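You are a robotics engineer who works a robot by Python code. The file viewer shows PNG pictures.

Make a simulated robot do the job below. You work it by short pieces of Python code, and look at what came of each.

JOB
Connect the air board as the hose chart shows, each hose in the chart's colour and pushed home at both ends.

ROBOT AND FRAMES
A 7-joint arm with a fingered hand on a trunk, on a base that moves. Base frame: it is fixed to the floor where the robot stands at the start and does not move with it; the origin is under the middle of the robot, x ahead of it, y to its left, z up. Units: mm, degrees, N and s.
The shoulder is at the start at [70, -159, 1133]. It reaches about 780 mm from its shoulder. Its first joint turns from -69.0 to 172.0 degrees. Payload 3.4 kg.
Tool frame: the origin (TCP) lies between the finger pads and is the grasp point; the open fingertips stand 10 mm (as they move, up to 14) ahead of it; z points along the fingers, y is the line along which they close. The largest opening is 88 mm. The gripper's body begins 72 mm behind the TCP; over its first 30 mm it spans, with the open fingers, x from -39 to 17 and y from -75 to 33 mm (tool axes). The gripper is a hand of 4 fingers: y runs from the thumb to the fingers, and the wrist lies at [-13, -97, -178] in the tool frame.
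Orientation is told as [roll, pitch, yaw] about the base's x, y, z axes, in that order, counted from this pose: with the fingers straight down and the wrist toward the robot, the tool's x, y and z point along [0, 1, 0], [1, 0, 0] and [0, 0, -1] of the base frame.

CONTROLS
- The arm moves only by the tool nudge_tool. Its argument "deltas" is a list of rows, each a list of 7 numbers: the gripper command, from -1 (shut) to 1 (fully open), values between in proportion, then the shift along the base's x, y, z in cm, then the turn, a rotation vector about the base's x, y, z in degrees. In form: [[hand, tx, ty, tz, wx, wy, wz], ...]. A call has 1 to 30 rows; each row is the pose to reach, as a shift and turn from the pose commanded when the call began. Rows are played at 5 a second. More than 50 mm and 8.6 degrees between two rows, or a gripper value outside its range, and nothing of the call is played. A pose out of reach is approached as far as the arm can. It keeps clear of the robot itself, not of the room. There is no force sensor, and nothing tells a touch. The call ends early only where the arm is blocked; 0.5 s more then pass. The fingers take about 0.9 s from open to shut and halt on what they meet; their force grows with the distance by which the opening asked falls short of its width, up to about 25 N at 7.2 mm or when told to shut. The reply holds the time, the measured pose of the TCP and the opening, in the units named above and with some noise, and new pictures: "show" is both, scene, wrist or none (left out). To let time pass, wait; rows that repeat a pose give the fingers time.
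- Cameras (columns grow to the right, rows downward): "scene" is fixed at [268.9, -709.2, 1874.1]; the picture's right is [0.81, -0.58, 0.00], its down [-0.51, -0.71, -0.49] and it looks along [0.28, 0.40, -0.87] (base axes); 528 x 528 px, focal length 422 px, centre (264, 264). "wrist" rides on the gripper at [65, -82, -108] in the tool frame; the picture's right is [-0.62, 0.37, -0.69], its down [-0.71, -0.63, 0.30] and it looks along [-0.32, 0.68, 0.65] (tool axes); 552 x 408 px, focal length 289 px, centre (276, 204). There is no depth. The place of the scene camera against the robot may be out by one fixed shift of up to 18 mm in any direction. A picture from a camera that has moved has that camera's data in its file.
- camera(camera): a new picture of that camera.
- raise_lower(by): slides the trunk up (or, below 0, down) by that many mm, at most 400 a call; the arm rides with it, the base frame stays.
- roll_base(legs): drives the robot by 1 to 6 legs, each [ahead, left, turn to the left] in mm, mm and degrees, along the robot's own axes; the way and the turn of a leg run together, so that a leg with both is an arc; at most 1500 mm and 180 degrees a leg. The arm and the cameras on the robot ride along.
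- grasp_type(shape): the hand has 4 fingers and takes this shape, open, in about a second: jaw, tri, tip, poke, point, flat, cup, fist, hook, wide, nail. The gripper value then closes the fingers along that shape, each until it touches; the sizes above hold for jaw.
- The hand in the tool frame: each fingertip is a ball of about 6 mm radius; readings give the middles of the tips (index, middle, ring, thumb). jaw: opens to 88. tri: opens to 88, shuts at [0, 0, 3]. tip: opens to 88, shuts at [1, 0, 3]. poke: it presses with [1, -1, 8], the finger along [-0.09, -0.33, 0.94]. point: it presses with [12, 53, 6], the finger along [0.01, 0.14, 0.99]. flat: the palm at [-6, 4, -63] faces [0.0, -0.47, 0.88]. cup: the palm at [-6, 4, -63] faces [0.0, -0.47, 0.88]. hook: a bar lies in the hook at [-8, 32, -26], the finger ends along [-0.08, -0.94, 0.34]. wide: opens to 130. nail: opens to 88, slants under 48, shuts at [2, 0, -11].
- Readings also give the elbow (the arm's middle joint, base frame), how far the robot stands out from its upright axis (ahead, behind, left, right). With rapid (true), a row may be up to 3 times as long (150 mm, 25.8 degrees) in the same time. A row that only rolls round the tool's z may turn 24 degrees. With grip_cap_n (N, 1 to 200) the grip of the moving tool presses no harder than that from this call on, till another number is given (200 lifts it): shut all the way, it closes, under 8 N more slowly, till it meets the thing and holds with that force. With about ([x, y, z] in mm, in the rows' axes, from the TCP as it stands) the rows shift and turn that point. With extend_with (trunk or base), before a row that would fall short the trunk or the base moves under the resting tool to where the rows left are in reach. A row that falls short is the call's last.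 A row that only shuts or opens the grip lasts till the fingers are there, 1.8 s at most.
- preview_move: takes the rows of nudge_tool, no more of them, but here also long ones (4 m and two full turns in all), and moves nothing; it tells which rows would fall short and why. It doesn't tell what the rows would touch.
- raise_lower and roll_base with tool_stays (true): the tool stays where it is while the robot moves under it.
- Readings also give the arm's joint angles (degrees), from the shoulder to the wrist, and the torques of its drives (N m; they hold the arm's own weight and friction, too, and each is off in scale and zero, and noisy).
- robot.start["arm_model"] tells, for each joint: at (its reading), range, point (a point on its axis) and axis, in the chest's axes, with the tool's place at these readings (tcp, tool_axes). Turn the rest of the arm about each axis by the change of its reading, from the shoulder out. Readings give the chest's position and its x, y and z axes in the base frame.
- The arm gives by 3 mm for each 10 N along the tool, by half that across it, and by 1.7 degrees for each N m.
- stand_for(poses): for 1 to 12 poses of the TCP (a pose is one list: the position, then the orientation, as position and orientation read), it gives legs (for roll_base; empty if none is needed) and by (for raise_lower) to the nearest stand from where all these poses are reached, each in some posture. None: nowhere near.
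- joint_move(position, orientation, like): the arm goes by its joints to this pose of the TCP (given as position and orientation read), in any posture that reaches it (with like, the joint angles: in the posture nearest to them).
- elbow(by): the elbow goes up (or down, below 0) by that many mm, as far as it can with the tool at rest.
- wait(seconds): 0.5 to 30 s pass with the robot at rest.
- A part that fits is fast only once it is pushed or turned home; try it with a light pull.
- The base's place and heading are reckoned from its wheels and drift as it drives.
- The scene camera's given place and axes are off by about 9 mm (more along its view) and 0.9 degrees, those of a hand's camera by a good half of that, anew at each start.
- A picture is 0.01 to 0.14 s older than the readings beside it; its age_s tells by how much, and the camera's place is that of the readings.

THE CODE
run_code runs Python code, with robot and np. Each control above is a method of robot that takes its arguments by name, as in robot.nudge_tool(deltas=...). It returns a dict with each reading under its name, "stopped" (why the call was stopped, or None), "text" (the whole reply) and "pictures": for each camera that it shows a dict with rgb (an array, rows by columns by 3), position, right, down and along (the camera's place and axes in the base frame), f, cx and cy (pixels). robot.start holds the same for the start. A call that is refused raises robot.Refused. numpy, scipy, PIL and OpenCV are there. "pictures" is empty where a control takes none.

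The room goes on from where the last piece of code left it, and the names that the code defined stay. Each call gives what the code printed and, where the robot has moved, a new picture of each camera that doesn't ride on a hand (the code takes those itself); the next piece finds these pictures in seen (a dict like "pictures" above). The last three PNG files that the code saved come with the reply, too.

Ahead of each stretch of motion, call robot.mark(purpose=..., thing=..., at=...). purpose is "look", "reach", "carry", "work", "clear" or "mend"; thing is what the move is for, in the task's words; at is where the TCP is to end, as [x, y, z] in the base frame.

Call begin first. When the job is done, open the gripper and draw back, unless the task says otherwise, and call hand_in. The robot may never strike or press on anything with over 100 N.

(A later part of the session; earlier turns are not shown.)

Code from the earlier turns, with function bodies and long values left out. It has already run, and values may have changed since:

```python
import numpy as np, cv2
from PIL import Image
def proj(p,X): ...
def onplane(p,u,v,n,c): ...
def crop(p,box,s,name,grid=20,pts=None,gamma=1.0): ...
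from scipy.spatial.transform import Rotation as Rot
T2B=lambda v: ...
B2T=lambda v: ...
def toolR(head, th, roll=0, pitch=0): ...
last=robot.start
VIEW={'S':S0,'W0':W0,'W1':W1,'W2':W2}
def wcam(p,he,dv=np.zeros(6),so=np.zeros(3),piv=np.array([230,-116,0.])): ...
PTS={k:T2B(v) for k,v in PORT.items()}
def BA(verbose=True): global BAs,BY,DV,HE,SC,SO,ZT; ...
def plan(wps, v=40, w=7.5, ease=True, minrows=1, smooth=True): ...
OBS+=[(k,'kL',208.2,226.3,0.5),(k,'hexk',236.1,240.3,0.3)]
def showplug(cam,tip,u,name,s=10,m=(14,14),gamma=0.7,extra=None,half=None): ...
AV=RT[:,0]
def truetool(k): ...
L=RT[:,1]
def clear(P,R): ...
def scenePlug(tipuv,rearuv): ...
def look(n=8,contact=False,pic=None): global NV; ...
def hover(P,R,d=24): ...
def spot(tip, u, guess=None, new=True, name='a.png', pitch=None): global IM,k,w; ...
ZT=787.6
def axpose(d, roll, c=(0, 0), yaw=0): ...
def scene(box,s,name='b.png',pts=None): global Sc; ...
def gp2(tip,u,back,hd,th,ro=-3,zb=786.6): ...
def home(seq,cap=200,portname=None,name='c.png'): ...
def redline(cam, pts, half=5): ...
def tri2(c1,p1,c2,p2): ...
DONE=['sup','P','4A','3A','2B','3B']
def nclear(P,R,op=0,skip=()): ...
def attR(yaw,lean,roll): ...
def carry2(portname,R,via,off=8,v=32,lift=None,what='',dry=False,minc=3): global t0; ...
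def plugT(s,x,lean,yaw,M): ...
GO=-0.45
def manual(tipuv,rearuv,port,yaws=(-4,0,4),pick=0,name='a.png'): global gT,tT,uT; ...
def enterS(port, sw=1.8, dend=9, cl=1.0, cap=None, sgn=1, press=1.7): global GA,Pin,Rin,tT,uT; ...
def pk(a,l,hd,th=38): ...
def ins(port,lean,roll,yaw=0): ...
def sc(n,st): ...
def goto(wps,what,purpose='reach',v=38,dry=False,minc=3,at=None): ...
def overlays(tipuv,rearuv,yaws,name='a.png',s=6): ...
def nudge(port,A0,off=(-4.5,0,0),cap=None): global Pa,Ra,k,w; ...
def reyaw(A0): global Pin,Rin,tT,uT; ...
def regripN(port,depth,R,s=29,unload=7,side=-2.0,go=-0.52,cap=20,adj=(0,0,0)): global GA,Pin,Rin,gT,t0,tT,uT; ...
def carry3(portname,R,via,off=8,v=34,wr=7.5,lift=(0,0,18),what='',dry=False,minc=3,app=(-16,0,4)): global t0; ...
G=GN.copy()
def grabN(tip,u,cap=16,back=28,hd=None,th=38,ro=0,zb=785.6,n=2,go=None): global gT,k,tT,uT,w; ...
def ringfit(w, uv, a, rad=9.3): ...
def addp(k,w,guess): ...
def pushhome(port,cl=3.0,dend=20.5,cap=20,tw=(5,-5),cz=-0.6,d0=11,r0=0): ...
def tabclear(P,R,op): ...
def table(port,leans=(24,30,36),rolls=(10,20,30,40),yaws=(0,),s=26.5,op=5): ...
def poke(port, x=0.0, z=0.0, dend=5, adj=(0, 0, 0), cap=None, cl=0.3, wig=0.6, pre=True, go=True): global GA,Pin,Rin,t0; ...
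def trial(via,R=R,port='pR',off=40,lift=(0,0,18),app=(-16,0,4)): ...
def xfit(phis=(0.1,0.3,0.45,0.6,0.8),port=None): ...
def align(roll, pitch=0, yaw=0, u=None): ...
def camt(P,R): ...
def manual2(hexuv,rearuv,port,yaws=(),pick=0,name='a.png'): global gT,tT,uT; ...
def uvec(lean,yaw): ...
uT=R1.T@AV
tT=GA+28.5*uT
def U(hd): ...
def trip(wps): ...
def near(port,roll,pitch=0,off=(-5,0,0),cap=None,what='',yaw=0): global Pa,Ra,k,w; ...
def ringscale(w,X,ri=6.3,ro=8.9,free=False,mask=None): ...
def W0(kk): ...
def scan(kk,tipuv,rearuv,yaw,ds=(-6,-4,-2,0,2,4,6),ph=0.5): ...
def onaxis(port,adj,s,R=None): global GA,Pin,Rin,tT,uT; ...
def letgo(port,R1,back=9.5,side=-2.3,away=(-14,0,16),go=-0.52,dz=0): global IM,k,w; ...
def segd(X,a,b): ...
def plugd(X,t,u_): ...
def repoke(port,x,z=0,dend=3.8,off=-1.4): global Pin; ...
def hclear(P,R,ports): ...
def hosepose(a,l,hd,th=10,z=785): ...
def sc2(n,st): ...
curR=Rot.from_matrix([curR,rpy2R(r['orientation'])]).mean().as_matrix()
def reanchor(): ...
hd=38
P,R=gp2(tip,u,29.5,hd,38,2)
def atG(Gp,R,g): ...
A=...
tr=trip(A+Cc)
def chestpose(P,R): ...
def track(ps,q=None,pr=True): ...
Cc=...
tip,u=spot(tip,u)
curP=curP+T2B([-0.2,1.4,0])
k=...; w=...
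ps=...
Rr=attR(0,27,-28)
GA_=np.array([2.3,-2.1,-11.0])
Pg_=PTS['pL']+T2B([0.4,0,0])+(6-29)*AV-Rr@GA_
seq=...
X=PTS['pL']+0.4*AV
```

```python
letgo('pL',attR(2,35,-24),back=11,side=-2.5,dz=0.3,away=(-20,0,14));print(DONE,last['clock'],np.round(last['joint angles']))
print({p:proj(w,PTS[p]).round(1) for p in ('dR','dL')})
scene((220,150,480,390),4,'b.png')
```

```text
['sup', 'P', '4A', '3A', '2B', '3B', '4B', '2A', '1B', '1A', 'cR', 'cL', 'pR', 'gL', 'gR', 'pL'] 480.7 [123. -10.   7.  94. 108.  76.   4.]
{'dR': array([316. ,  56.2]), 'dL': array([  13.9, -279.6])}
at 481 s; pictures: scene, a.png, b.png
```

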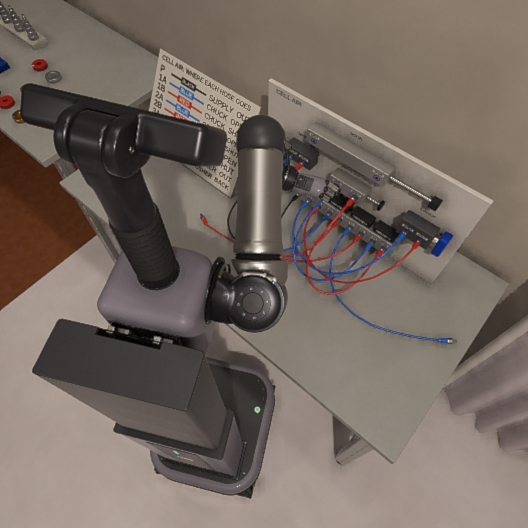

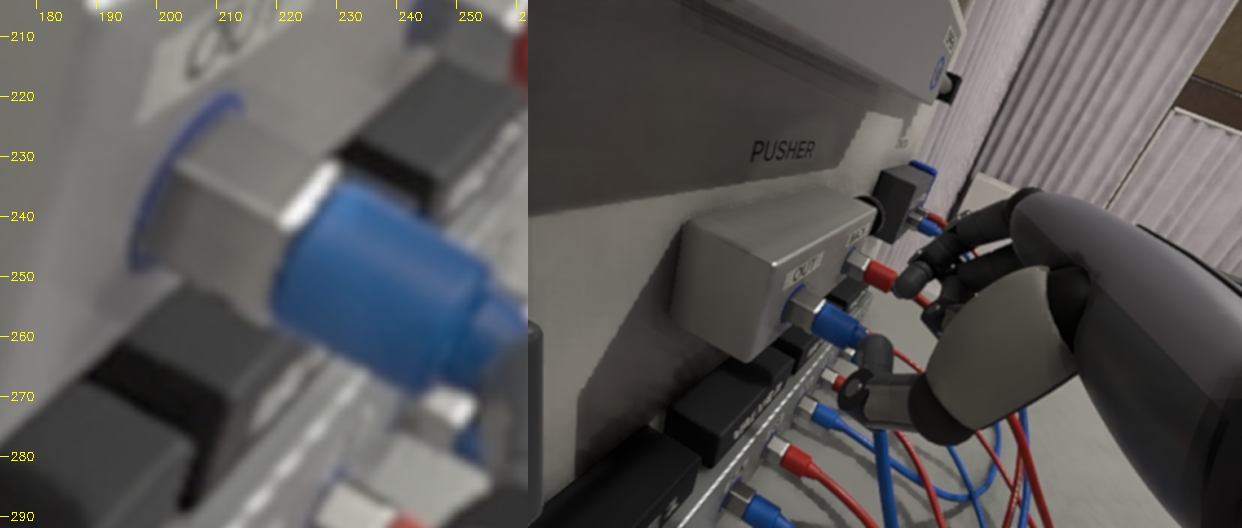

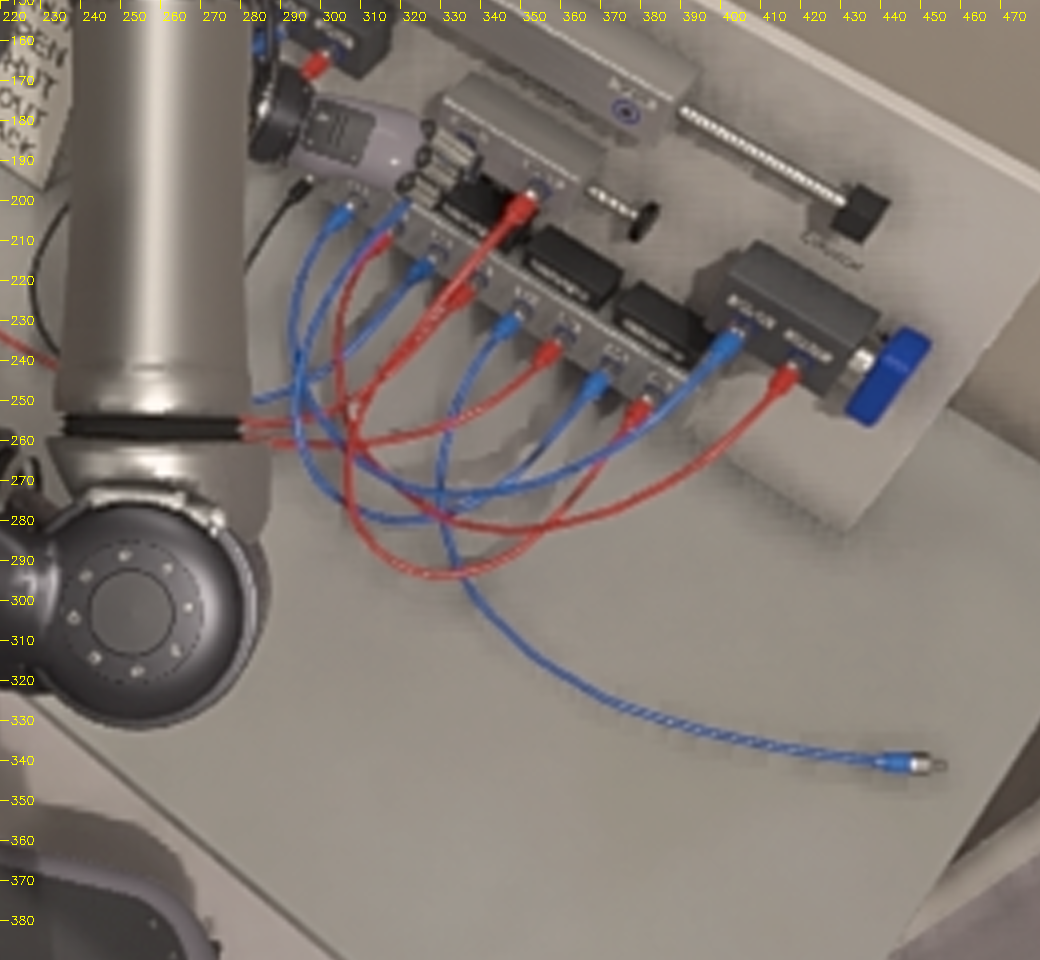

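```python
addp(k,w,{'dR':proj(w,PTS['dR'])});reanchor()
tip,u,hd=scenePlug((200.3,214.3),(205,224));print(B2T(tip).round(0),hd)
hd=70;u=U(hd);tip=T2B([568,-71,ZT]);P,R=gp2(tip,u,29,hd,38,0)
Rd=attR(0,24,18);Pd=PTS['dL']-(40+29)*AV-Rd@G
A=[(T2B([710,-385,1022]),attR(4,37,-14),GO),(T2B([640,-240,1020]),toolR(30,38,0),GO),(T2B([570,-140,890]),toolR(60,38,0),GO),(hover(P,R,30),R,GO)]
viaD=[([555,-150,890],toolR(58,42,2)),([615,-240,1035],toolR(26,36,10)),([690,-300,1082],attR(6,28,17))]
Cc=[(P,R,-1),(P+[0,0,18],R,-1)]+[(T2B(p),r_,-1) for p,r_ in viaD]+[(Pd,Rd,-1),(Pd+52*AV,Rd,-1)]
print(trip(A));tr=trip(A+Cc);print(tr)
ps=plan(A,v=38);print(min(x[1:] for p,r,g in ps for x in hclear(p,r,['gL','gR'])))
o=track(plan(A+Cc,v=38)[::3])
```

```text
dR [0.4 0.8] 0.35; Traceback (most recent call last):
  File "code299", line 1, in <module>
    addp(k,w,{'dR':proj(w,PTS['dR'])});reanchor()
    ~~~~^^^^^^^^^^^^^^^^^^^^^^^^^^^^^^
  File "code186", line 5, in addp
    BA();print({p:B2T(PTS[p]).round(1).tolist() for p in guess},DV[k].round(2))
                                                                ~~^^^
KeyError: 'W221'
at 481 s; pictures: none, as the robot has not moved
```

```python
tip,u,hd=scenePlug((200.3,214.3),(205,224));print(B2T(tip).round(0),hd)
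hd=70;u=U(hd);tip=T2B([568,-71,ZT]);P,R=gp2(tip,u,29,hd,38,0)
Rd=attR(0,24,18);Pd=PTS['dL']-(40+29)*AV-Rd@G
A=[(T2B([710,-385,1022]),attR(4,37,-14),GO),(T2B([640,-240,1020]),toolR(30,38,0),GO),(T2B([570,-140,890]),toolR(60,38,0),GO),(hover(P,R,30),R,GO)]
viaD=[([555,-150,890],toolR(58,42,2)),([615,-240,1035],toolR(26,36,10)),([690,-300,1082],attR(6,28,17))]
Cc=[(P,R,-1),(P+[0,0,18],R,-1)]+[(T2B(p),r_,-1) for p,r_ in viaD]+[(Pd,Rd,-1),(Pd+52*AV,Rd,-1)]
print(trip(A));tr=trip(A+Cc);print(tr)
ps=plan(A,v=38);print(min(x[1:] for p,r,g in ps for x in hclear(p,r,['gL','gR'])))
o=track(plan(A+Cc,v=38)[::3])
```

```text
[567. -73. 788.] 65.86382029992046
(15, (50.8, 'cam', 'door'), (21.7, 'thTip', 'pL'), 'every row is in reach')
(29, (27.5, 'thenar', 'door'), (12.2, 'thTip', 'door'), 'every row is in reach')
(44.9, 'ixMid', 'hose')
[ 743. -402.  994.] [127.  -4.  13.  99. 103.  79.   9.] 0.0 414
[ 682. -326. 1021.] [137.  -2.  29. 113.  99.  77.  17.] 0.0 364
[ 634. -231. 1009.] [134.  -3.  40. 114.  87.  74.  21.] 0.0 358
[ 590. -169.  927.] [118. -10.  41. 110.  67.  73.  24.] 0.0 374
[ 560. -121.  834.] [ 98. -14.  38.  98.  47.  73.  20.] 0.0 420
[ 559. -107.  818.] [ 90. -11.  41.  92.  41.  75.  16.] 0.0 437
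[ 564. -164.  912.] [103.  -0.  51. 113.  52.  88.  24.] 0.0 365
[ 601. -219. 1001.] [117.  13.  58. 118.  74.  91.  23.] 0.0 342
[ 664. -279. 1066.] [127.  27.  57. 113.  90.  91.  16.] 0.0 364
[ 761. -309. 1071.] [124.  29.  53.  89.  96.  89.  -1.] 0.0 447
at 481 s; pictures: scene
```

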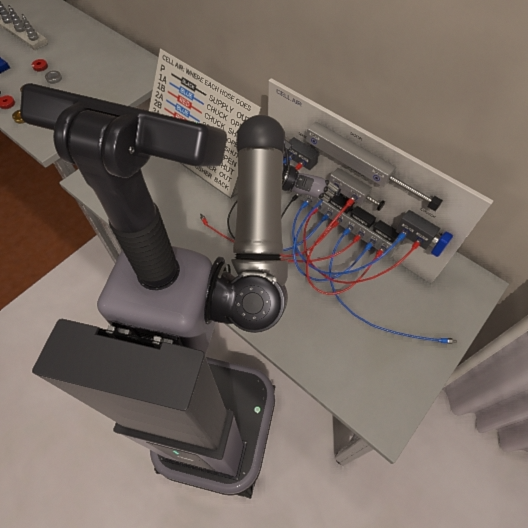

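```python
goto(A,'free plug of the red hose from 3B',at=P)
tip,u=spot(tip,u)
scene((180,150,400,310),4,'b.png')
```

```text
15 rows (50.8, 'cam', 'door') (21.7, 'thTip', 'pL') every row is in reach
t 484.3 tcp [ 552.9 -110.1  799.1] err [-0.6 -0.3 -1.1] 0.5 gap 23.3 q [89, -11, 39, 92, 38, 74, 15]
plug [567.9 -74.9 787.6] hd 68.7 moved [-0.1 -3.9  0. ] fit 0.14 pitch -0.5
at 484 s; pictures: scene, a.png, b.png
```

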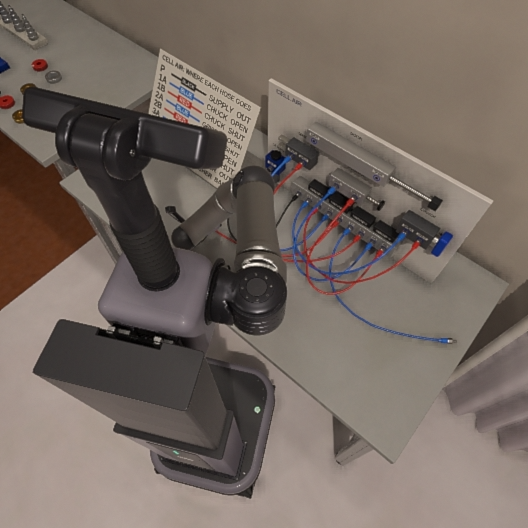

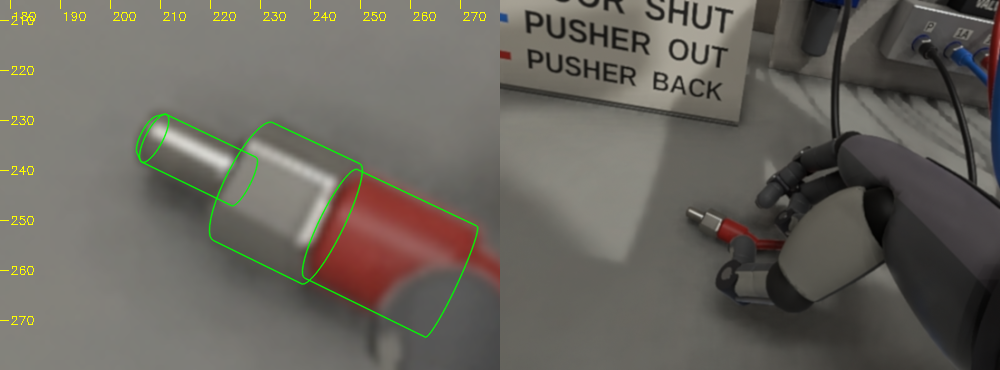

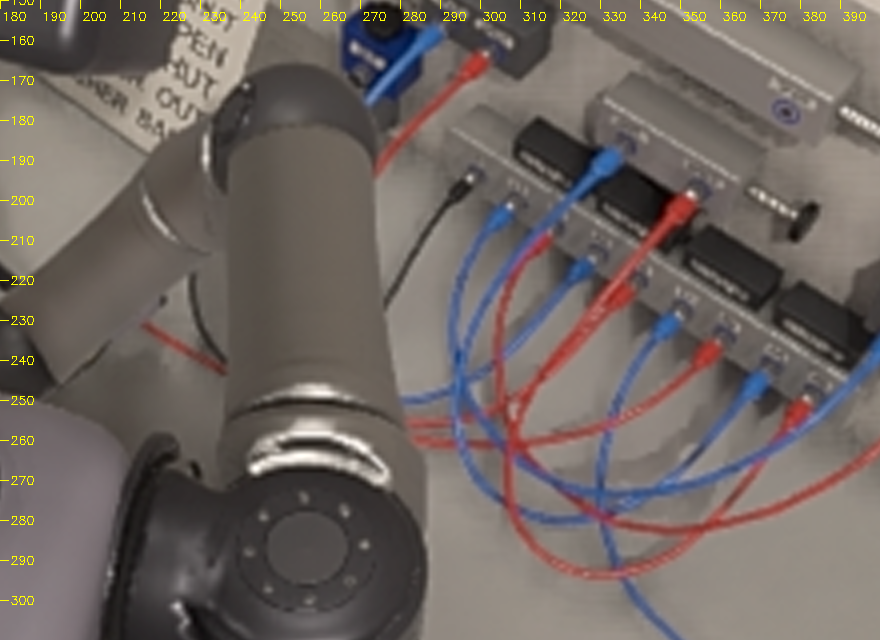

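```python
if grabN(tip,u,cap=17,back=28.5,zb=786.2):
    carry3('dL',Rd,viaD,off=40,what='free plug of the red hose from 3B')
    k,w=look(10);k40=k;Image.fromarray(cv2.resize(w['rgb'],None,fx=1.8,fy=1.8,interpolation=cv2.INTER_CUBIC)).save('c.png')
    Pa,Ra=truetool(k);showplug(w,Pa+Ra@tT,Ra@uT,'a.png',s=9,half=(56,48),gamma=0.6)
    print({p:proj(w,PTS[p]).round(1) for p in ('dL','dR')},last['fingertips'],B2T(last['elbow']))
    scene((220,130,440,330),4,'b.png')
```

```text
defl [2.  0.3 2.2] [  2.8   7.1 -11.2] [  2.2 -11.8 -12.5]
15 rows (75.7, 'thenar', 'door') (64.6, 'thTip', 'door') every row is in reach
t 491.0 tcp [ 727.1 -309.7 1070.8] err [1.3 0.9 1.5] 0.2 gap 7.0 q [120, 33, 64, 97, 92, 98, 5]
held
{'dL': array([164.5, 169.3]), 'dR': array([321.6, -11.6])} [[2.8, 7.1, -11.2], [-7.4, -2.2, -49.0], [-20.5, -2.8, -55.1], [2.2, -11.8, -12.5]] [ 582.89703634 -548.27789946 1297.7       ]
at 491 s; pictures: scene, c.png, a.png, b.png
```

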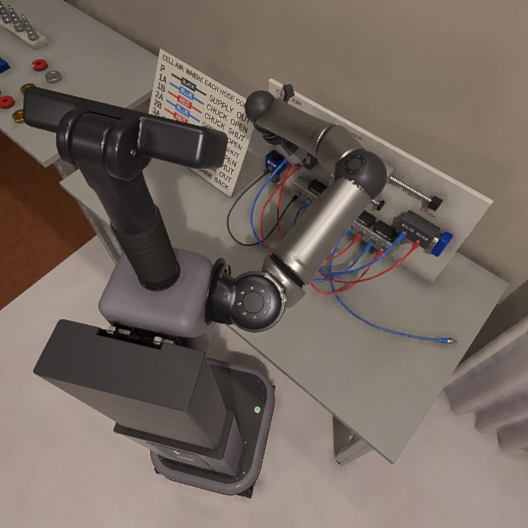

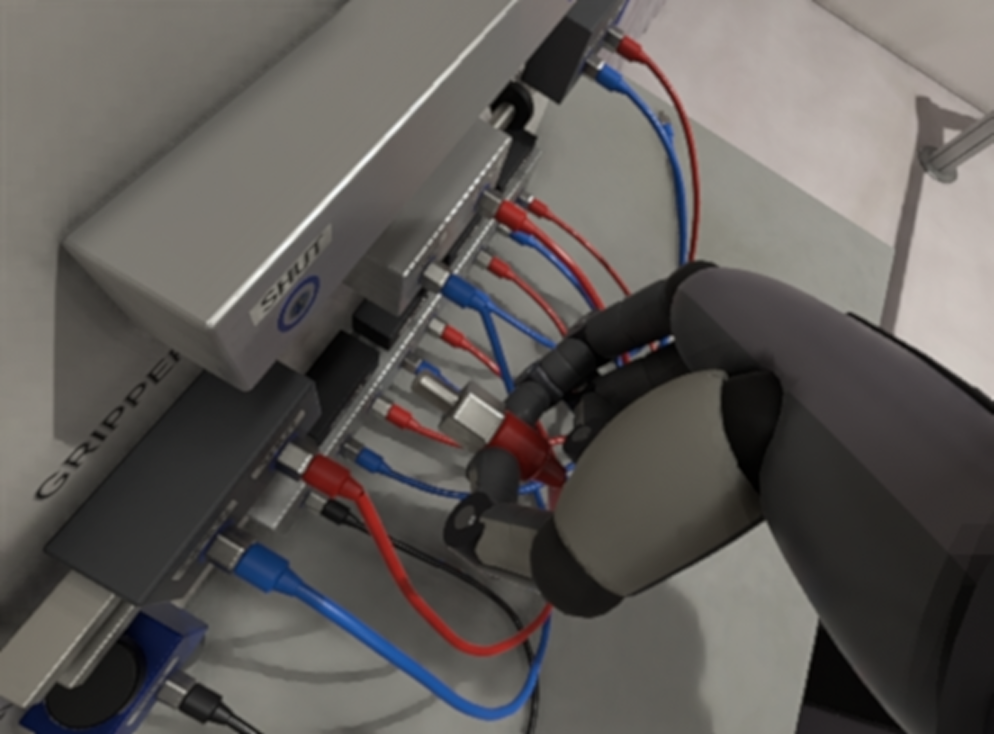

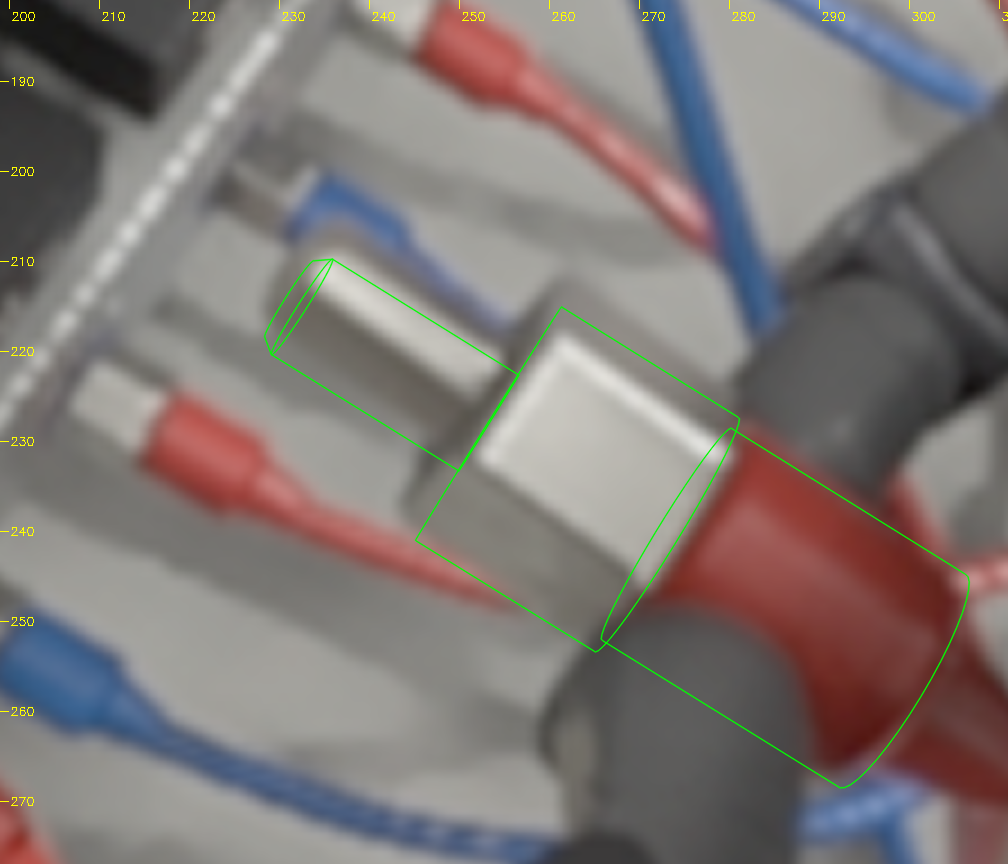

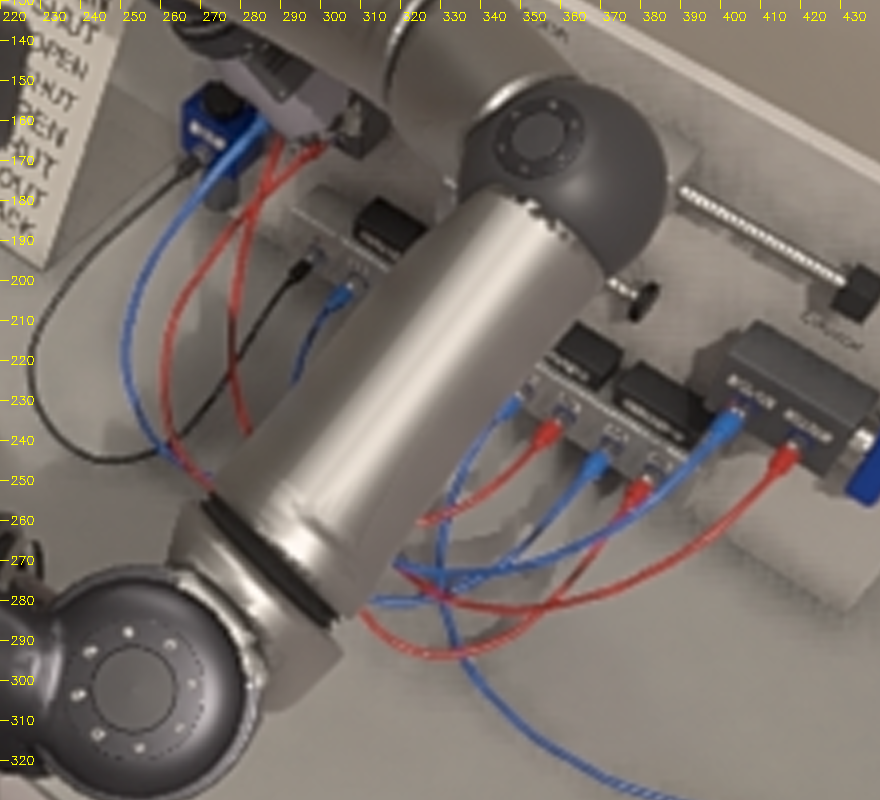

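```python
addp(k,w,{'dL':(165.5,168.5)});reanchor();q40=np.array(OBS[-1][2:4]);z_,e_,C_=ringscale(W0(k),PTS['dL']);print(z_,B2T(C_))
manual(np.array([231.6,211.5]),np.array([298,255.3]),'dL',yaws=(-4,4),pick=0,name='c.png')
xfit(phis=(0.1,0.55,0.9),port='dL')
```

```text
dL [ 1.8 -0.3] 0.15; {'dL': [791.5, -312.7, 1081.1]} [ 0.18  0.32  0.01  0.01 -0.01  0.01]
shift at cL [ 2.1  8.9 -0.1] at dL [-1.8  8.8 -0. ] yaw 15.42 [-4.5  4.1  1.1 -3.8  0.8  0.7] [ 0.18  0.32  0.01  0.01 -0.01  0.01]
[-0.76203024 -0.46121968  1.01060678  1.93576302] [ 791.46640703 -313.46218246 1080.6386121 ]
yaw -4 s,x,lean [29.3  0.6 26.9] [-0.3 -0.1  0.2  0.2] tip-port [-37.5   1.    0.3] [ 1.   -0.05 -0.07]
yaw 4 s,x,lean [29.   0.6 16.1] [-0.1 -0.1  0.1  0.1] tip-port [-38.2   3.2   6.7] [0.99 0.02 0.15]
yaw 0 s,x,lean [29.1  0.5 21.4] [-0.4 -0.2  0.3  0.4] tip-port [-37.8   2.1   3.5] [ 1.   -0.01  0.05]
0.1 0.32 [-37.2   1.9   4.7] [ 0.994 -0.003  0.105] yaw 1.7 lean 18.3 [ 0.64 -0.42 -0.52 -3.45 -0.34]
0.55 0.28 [-37.3   1.6   4. ] [ 0.998 -0.015  0.065] yaw 0.3 lean 20.3 [ 0.45 -0.44 -0.43 -1.05  0.57]
0.9 0.33 [-37.4   1.6   4. ] [ 0.998 -0.013  0.062] yaw 0.3 lean 20.5 [ 0.43 -0.5  -0.26 -0.88  0.7 ]
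at 491 s; pictures: c.png
```

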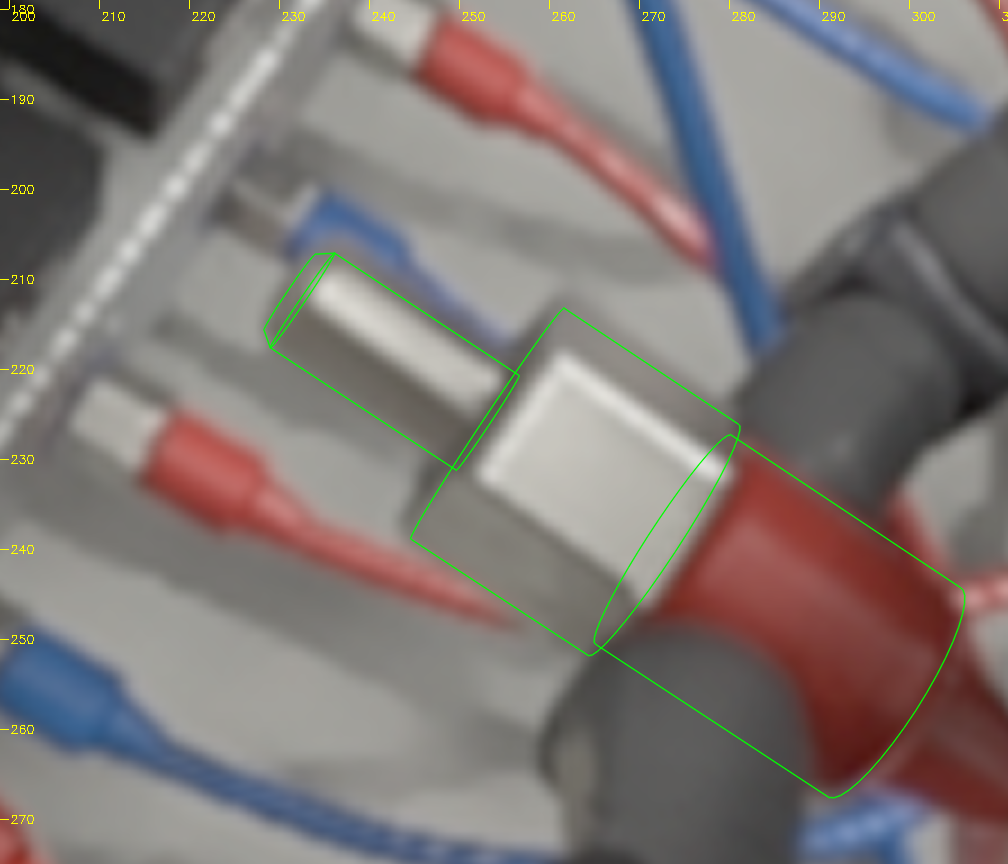

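```python
manual(np.array([231.4,210.7]),np.array([298,255.3]),'dL',yaws=(),pick=0.3,name='c.png')
near('dL',18,1.5,off=(-5,-0.55,-1.7),what='free plug of the red hose from 3B')
q,e=ringfit(w,proj(w,PTS['dL']),B2T(PTS['dL'])[0]);X_,e2=tri2(W0(k40),q40,W0(k),q);print(q,e,B2T(X_),e2)
xfit(phis=(0.55,),port='dL')
```

```text
yaw 0.3 s,x,lean [29.3  0.7 20.4] [-0.1 -0.1  0.1  0.1] tip-port [-37.7   2.    4.2] [ 1.   -0.01  0.06]
4 (41.5, 'thenar', 'door') (31.8, 'thTip', 'door') home (25.3, 'thenar', 'door') (14.3, 'thTip', 'door') [ 796. -269. 1217.]
t 492.1 tcp [ 758.7 -312.2 1066. ] err [0.8 1.1 1.6] 0.4 gap 7.0 q [118, 33, 63, 89, 91, 96, -2]
[2.8, 7.1, -11.2] [2.2, -11.8, -12.5] [-6.2 -2.  -2.9] [ 1.   -0.01  0.03] cam [ 776.9 -270.2 1208.5] port px [218.3 204.9]
[219.43412673 204.28783034] 0.5653241474482359 [ 791.25354721 -313.20713319 1080.87132329] 0.2380753968409537
0.55 0.42 [-5.5 -1.6 -1. ] [0.99  0.021 0.137] yaw 3.7 lean 14.9 [ 0.83 -0.03 -0.57 -6.37  0.6 ]
at 492 s; pictures: scene, c.png, a.png, b.png
```

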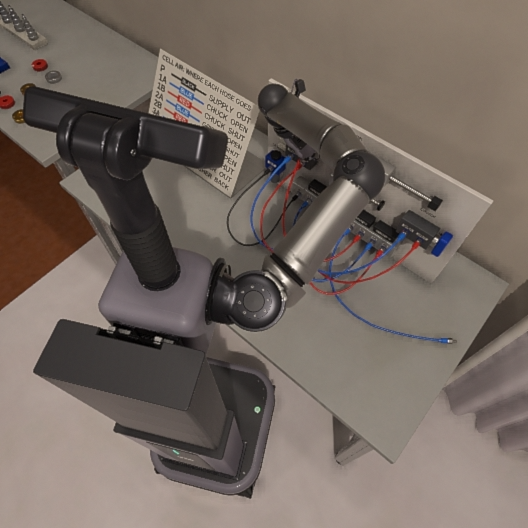

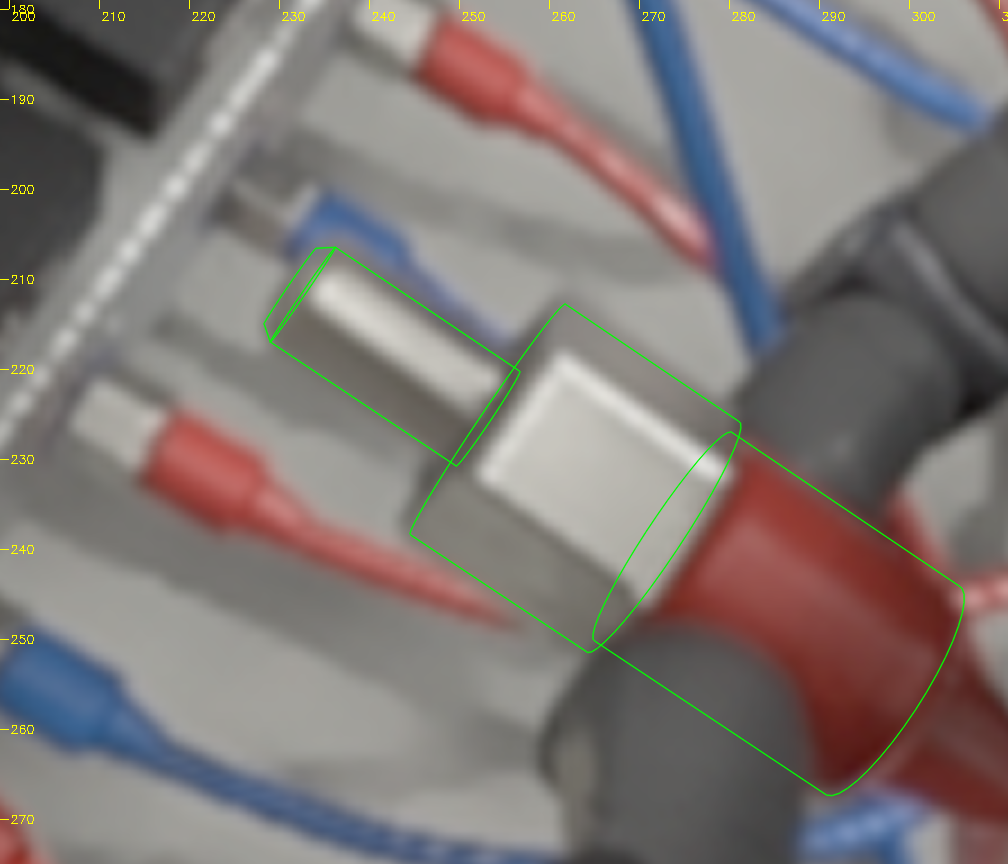

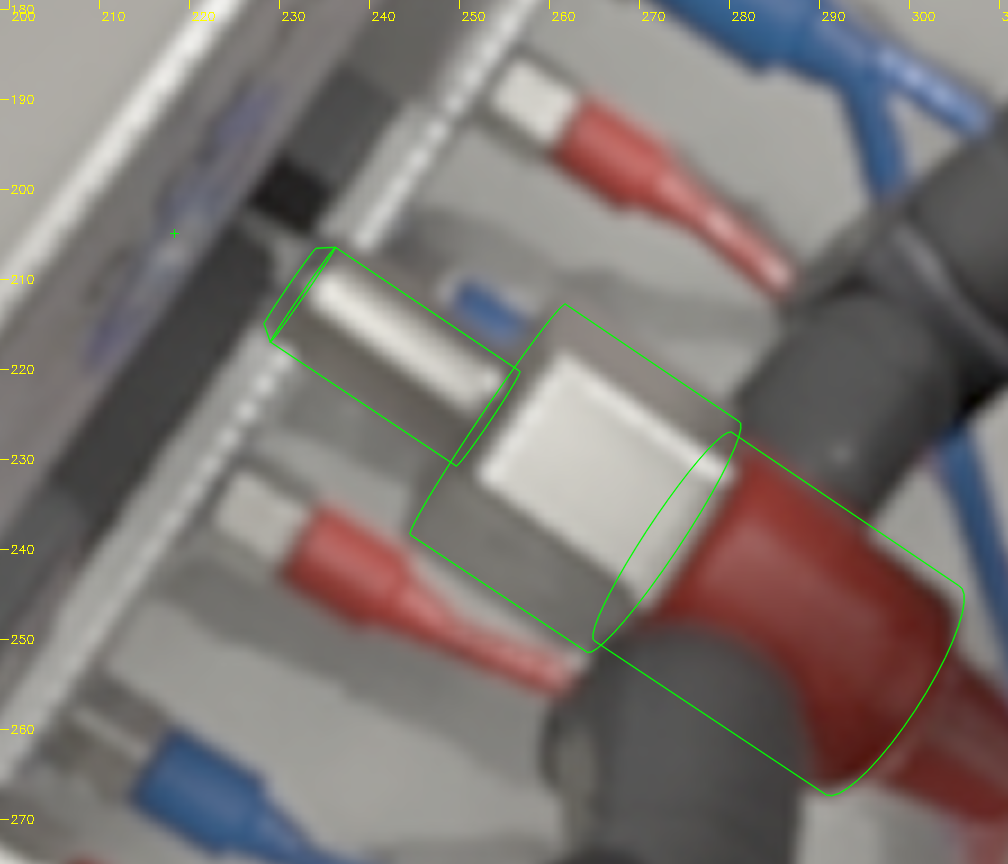

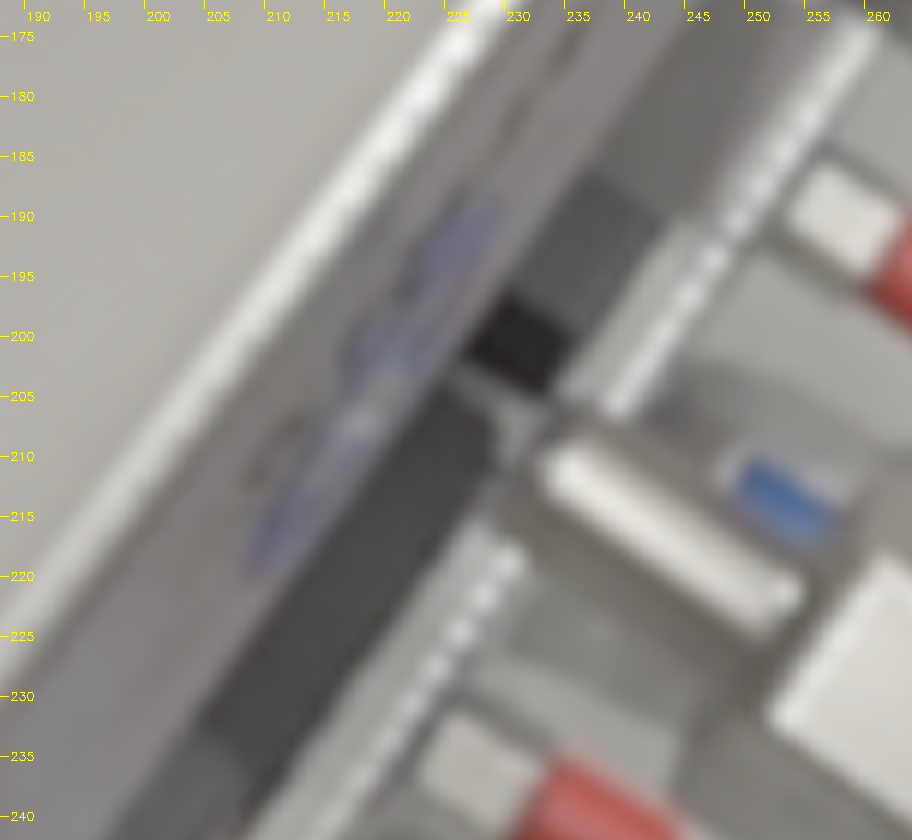

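```python
def aimz(port,uv,dz=0):
    Pa,Ra=truetool(k);zt=(Pa+Ra@tT)[2]+dz;ww=wcam(VIEW[k],HE,DV.get(k,np.zeros(6)))
    Xf=onplane(ww,*uv,[0,0,1],PTS[port][2]);Xn=onplane(ww,*uv,[0,0,1],zt);a_=B2T(Xn)-B2T(PTS[port]);a_[0]=B2T(Xf-PTS[port])[0];return a_
ad=aimz('dL',(219.2,204.4),0.0);print(ad.round(2))
poke('dL',x=0,adj=ad,dend=3.8,wig=0.8,cl=0.3)
crop(w,(212,192,277,246),15,'b.png',gamma=0.5,grid=5)
```

```text
[-0.18 -1.42 -2.9 ]
gap 6.0 m [ 0.   -0.32 -0.95] shift [6.  0.6 0. ] clear (32.3, 'thenar', 'door') (22.1, 'thTip', 'door')
defl [-0.9  0.6  0.8] F [ 0.  -0.   1.2] tips [  2.8   7.1 -11.2] [  2.2 -11.8 -12.5] sep 19.0 tip-port [ 2.4 -1.3 -2.4]
clock 493.4
at 493 s; pictures: scene, c.png, a.png, b.png
```

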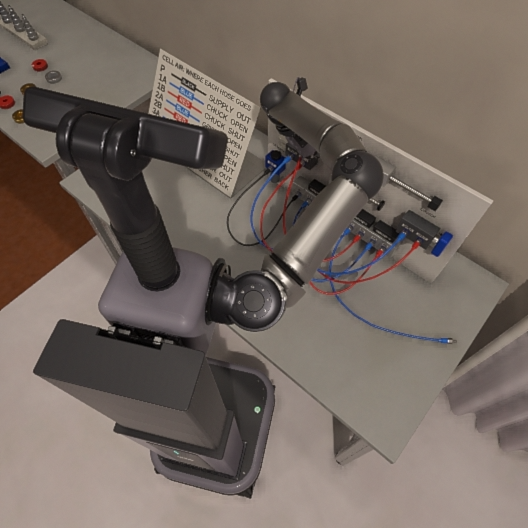

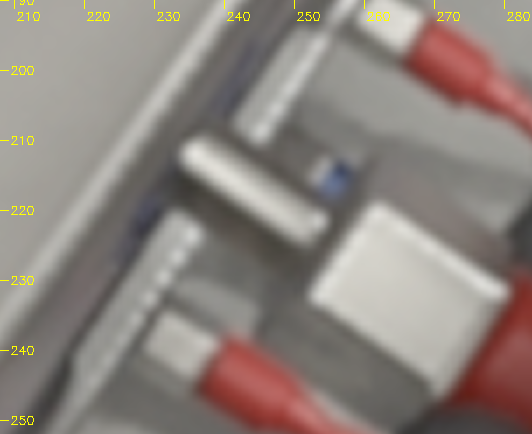

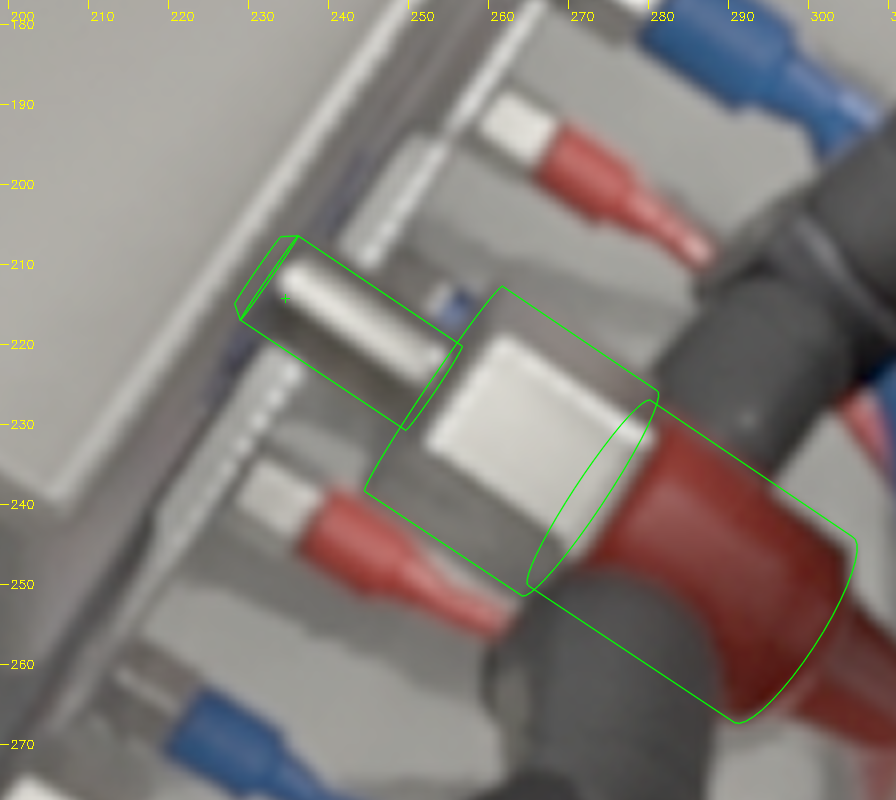

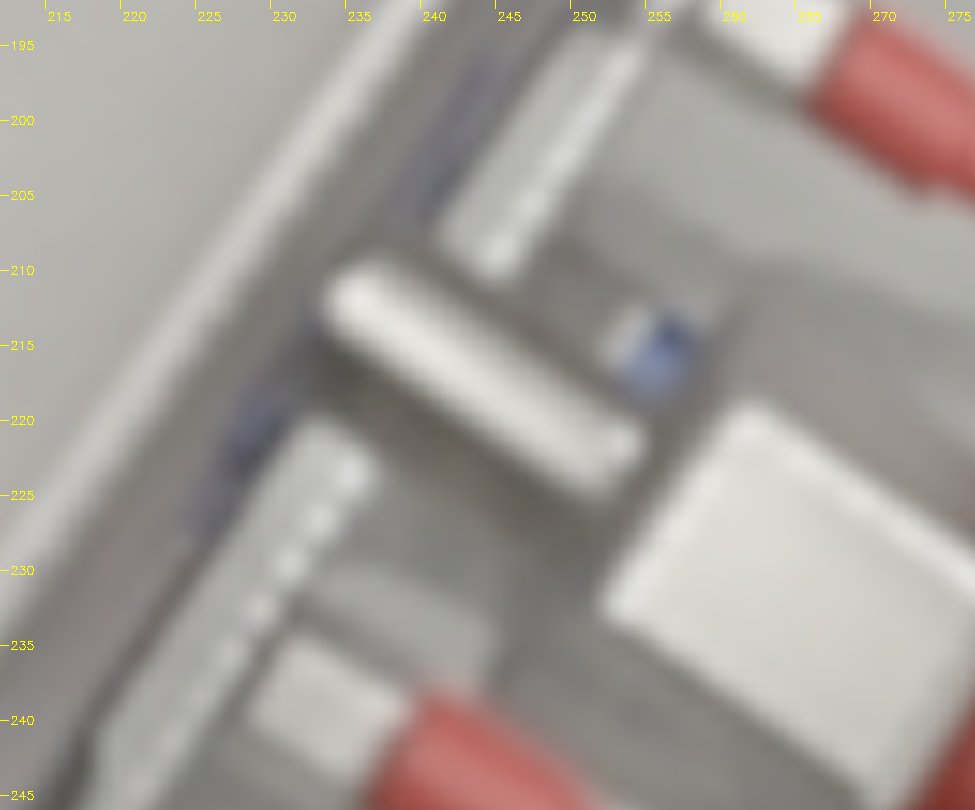

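```python
F=home([(5.5,1,0.5,0.8),(7,-1,0.8,1.3),(8.5,1,1.0,1.6),(10,0,1.2,1.9)],cap=20,portname='dL',name='b.png')
Pa,Ra=truetool(k);d=(Pa+Ra@tT-PTS['dL'])@AV;print(d);showplug(w,Pa+Ra@tT,Ra@uT,'a.png',s=8,half=(56,50),gamma=0.6,extra=[proj(w,PTS['dL'])])
f=np.array(last['fingertips'])
if d>5.5 and F[0]<11 and np.linalg.norm(f[0]-f[3])>18:
    seq=[(11.5,0,1.4,2.1),(13,0,1.6,2.3),(15,3,1.8,2.5),(16.5,0,1.9,2.7),(18,-3,2.0,2.9),(20,0,2.2,3.1),(21.5,0,2.3,3.2)]
    F=home(seq,cap=22,portname='dL');X=PTS['dL'];showplug(w,X+12.2*AV,AV,'a.png',s=8,half=(62,50),gamma=0.6,extra=[proj(w,X)]);print(last['clock'])
```

```text
defl [-3.1  0.8  1. ] F [5.  2.4 2.2] tips [  3.1   8.6 -10.6] [  1.5 -11.8 -12.4] sep 20.5 tip-port [ 6.4 -0.3 -0.4]
6.433614238450916
defl [-6.   0.5  0.6] F [11.9  3.8  2. ] tips [  3.1   8.6 -10.6] [ -0.2 -10.6 -11.3] sep 19.5 tip-port [15.   0.5  0.5]
496.4
at 496 s; pictures: scene, b.png, c.png, a.png
```

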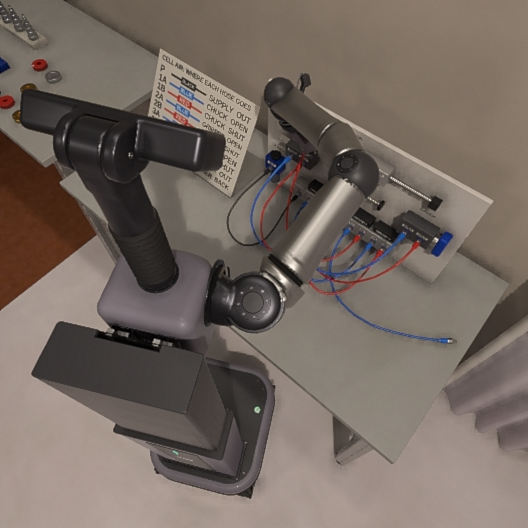

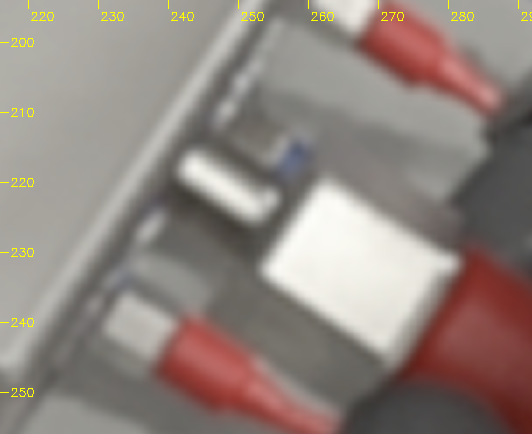

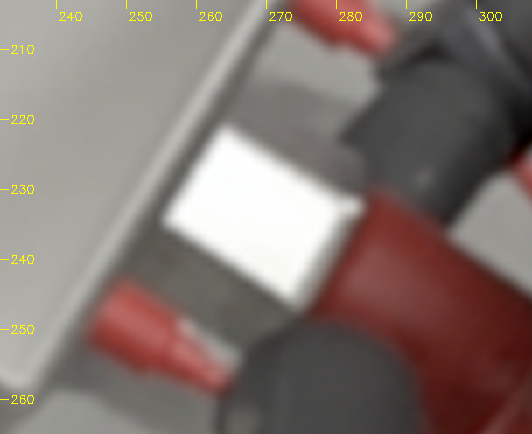

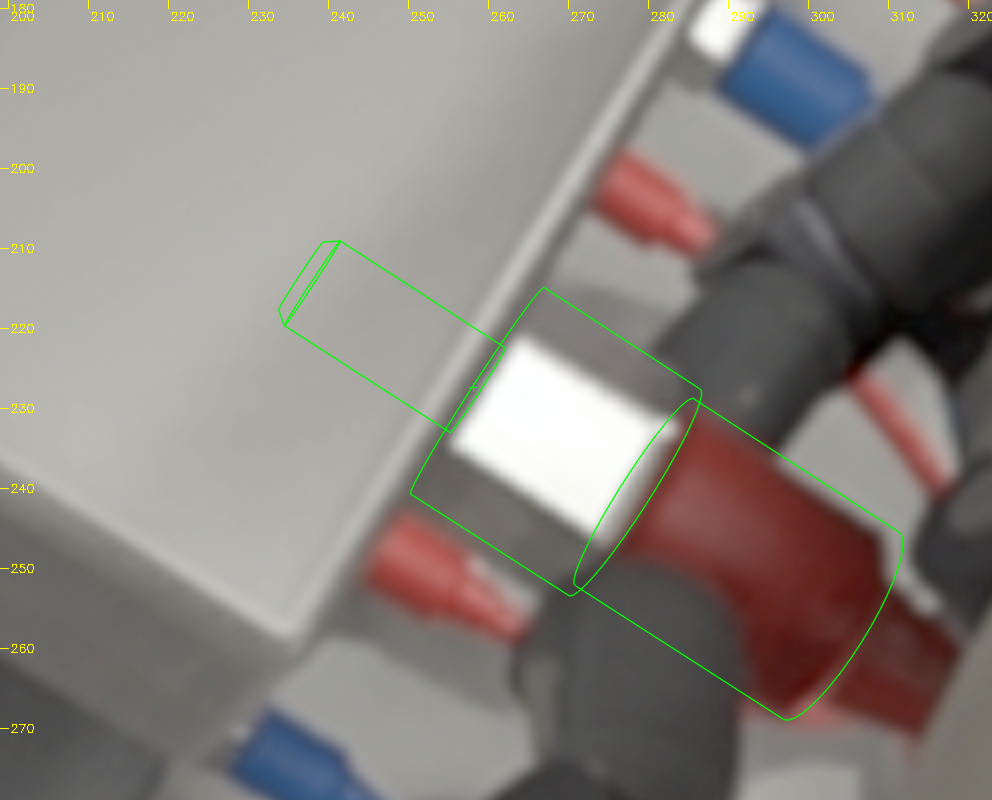

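```python
F=home([(23.2,0,2.0,2.8)],cap=22,portname='dL',name='b.png')
letgo('dL',attR(3,35,12),back=10,side=-2.0,dz=-2.0,away=(-20,-3,16));print(DONE,last['clock'],np.round(last['joint angles']))
print({p:proj(w,PTS[p]).round(1) for p in ('dR','dL')})
```

```text
defl [-7.5  0.9  1.1] F [14.9  4.1  2.1] tips [  3.1   8.6 -10.6] [ -0.2 -10.6 -11.3] sep 19.5 tip-port [15.2  0.6  0.6]
['sup', 'P', '4A', '3A', '2B', '3B', '4B', '2A', '1B', '1A', 'cR', 'cL', 'pR', 'gL', 'gR', 'pL', 'dL'] 498.4 [121.  30.  59.  96.  83.  98.   8.]
{'dR': array([334.8,  53.8]), 'dL': array([210.1, 221. ])}
at 498 s; pictures: scene, b.png, a.png
```

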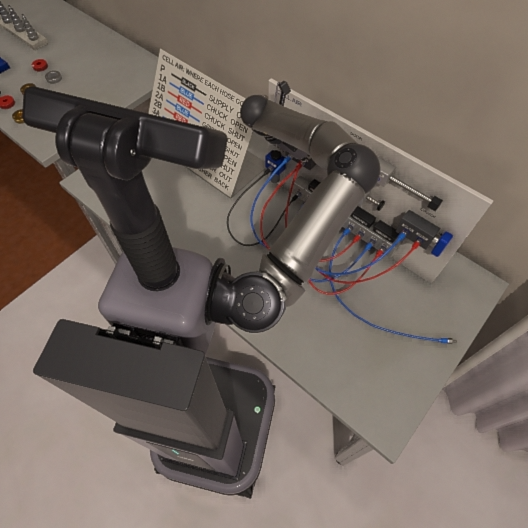

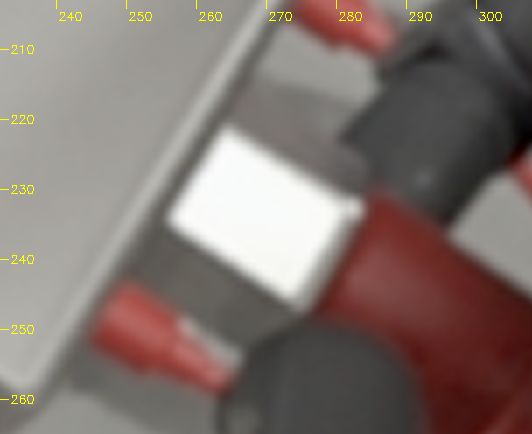

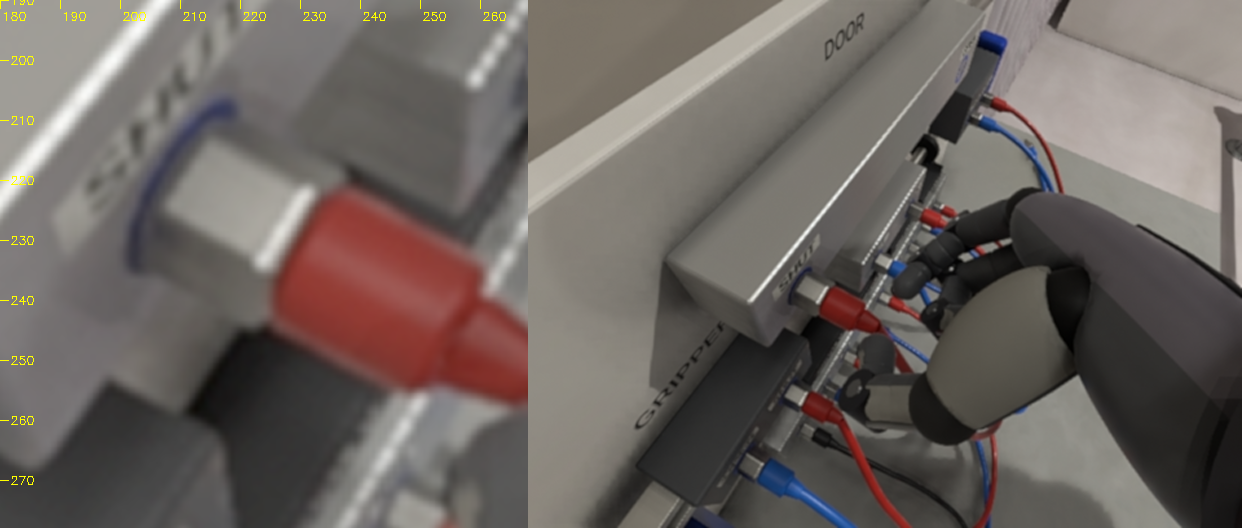

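```python
hd=-52;u=U(hd);tip=T2B([720,-881,ZT]);P,R=gp2(tip,u,29,hd,38,0)
Rd=attR(0,24,8);Pd=PTS['dR']-(40+29)*AV-Rd@G
A=[(T2B([722,-335,1118]),attR(-4,36,8),GO),(T2B([700,-540,1110]),toolR(-24,36,0),GO),(T2B([700,-770,1020]),toolR(-42,36,0),GO),(T2B([692,-850,880]),toolR(-50,38,0),GO),(hover(P,R,28),R,GO)]
viaD=[([675,-830,880],toolR(-48,40,0)),([675,-720,1020],toolR(-36,34,0)),([700,-580,1085],attR(-14,28,5))]
Cc=[(P,R,-1),(P+[0,0,18],R,-1)]+[(T2B(p),r_,-1) for p,r_ in viaD]+[(Pd,Rd,-1),(Pd+52*AV,Rd,-1)]
print(trip(A));tr=trip(A+Cc);print(tr)
ps=plan(A+Cc,v=38);print(min(x[1:]+x[:1] for p,r,g in ps for x in hclear(p,r,['cR','cL','pR'])))
if 'fall short' not in tr[3]:
    goto(A,'free plug of the blue hose from 3A',at=P)
    tip,u=spot(tip,u)
    scene((220,130,440,330),4,'b.png')
```

```text
(21, (45.6, 'cam', 'disc'), (19.8, 'thTip', 'dL'), 'every row is in reach')
(37, (24.5, 'thenar', 'door'), (11.2, 'thTip', 'door'), 'every row is in reach')
(-12.8, 'wrist', 'hose', 'cR')
21 rows (45.6, 'cam', 'disc') (19.8, 'thTip', 'dL') every row is in reach
t 503.7 tcp [ 693.9 -849.7  797.5] err [-1.6 -0.6 -1.2] 0.3 gap 22.9 q [106, 58, -3, 80, 86, 58, 28]
plug [ 720.9 -882.5  787.6] hd -52.0 moved [ 0.9 -1.5  0. ] fit 0.24 pitch -1.9
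at 504 s; pictures: scene, a.png, b.png
```

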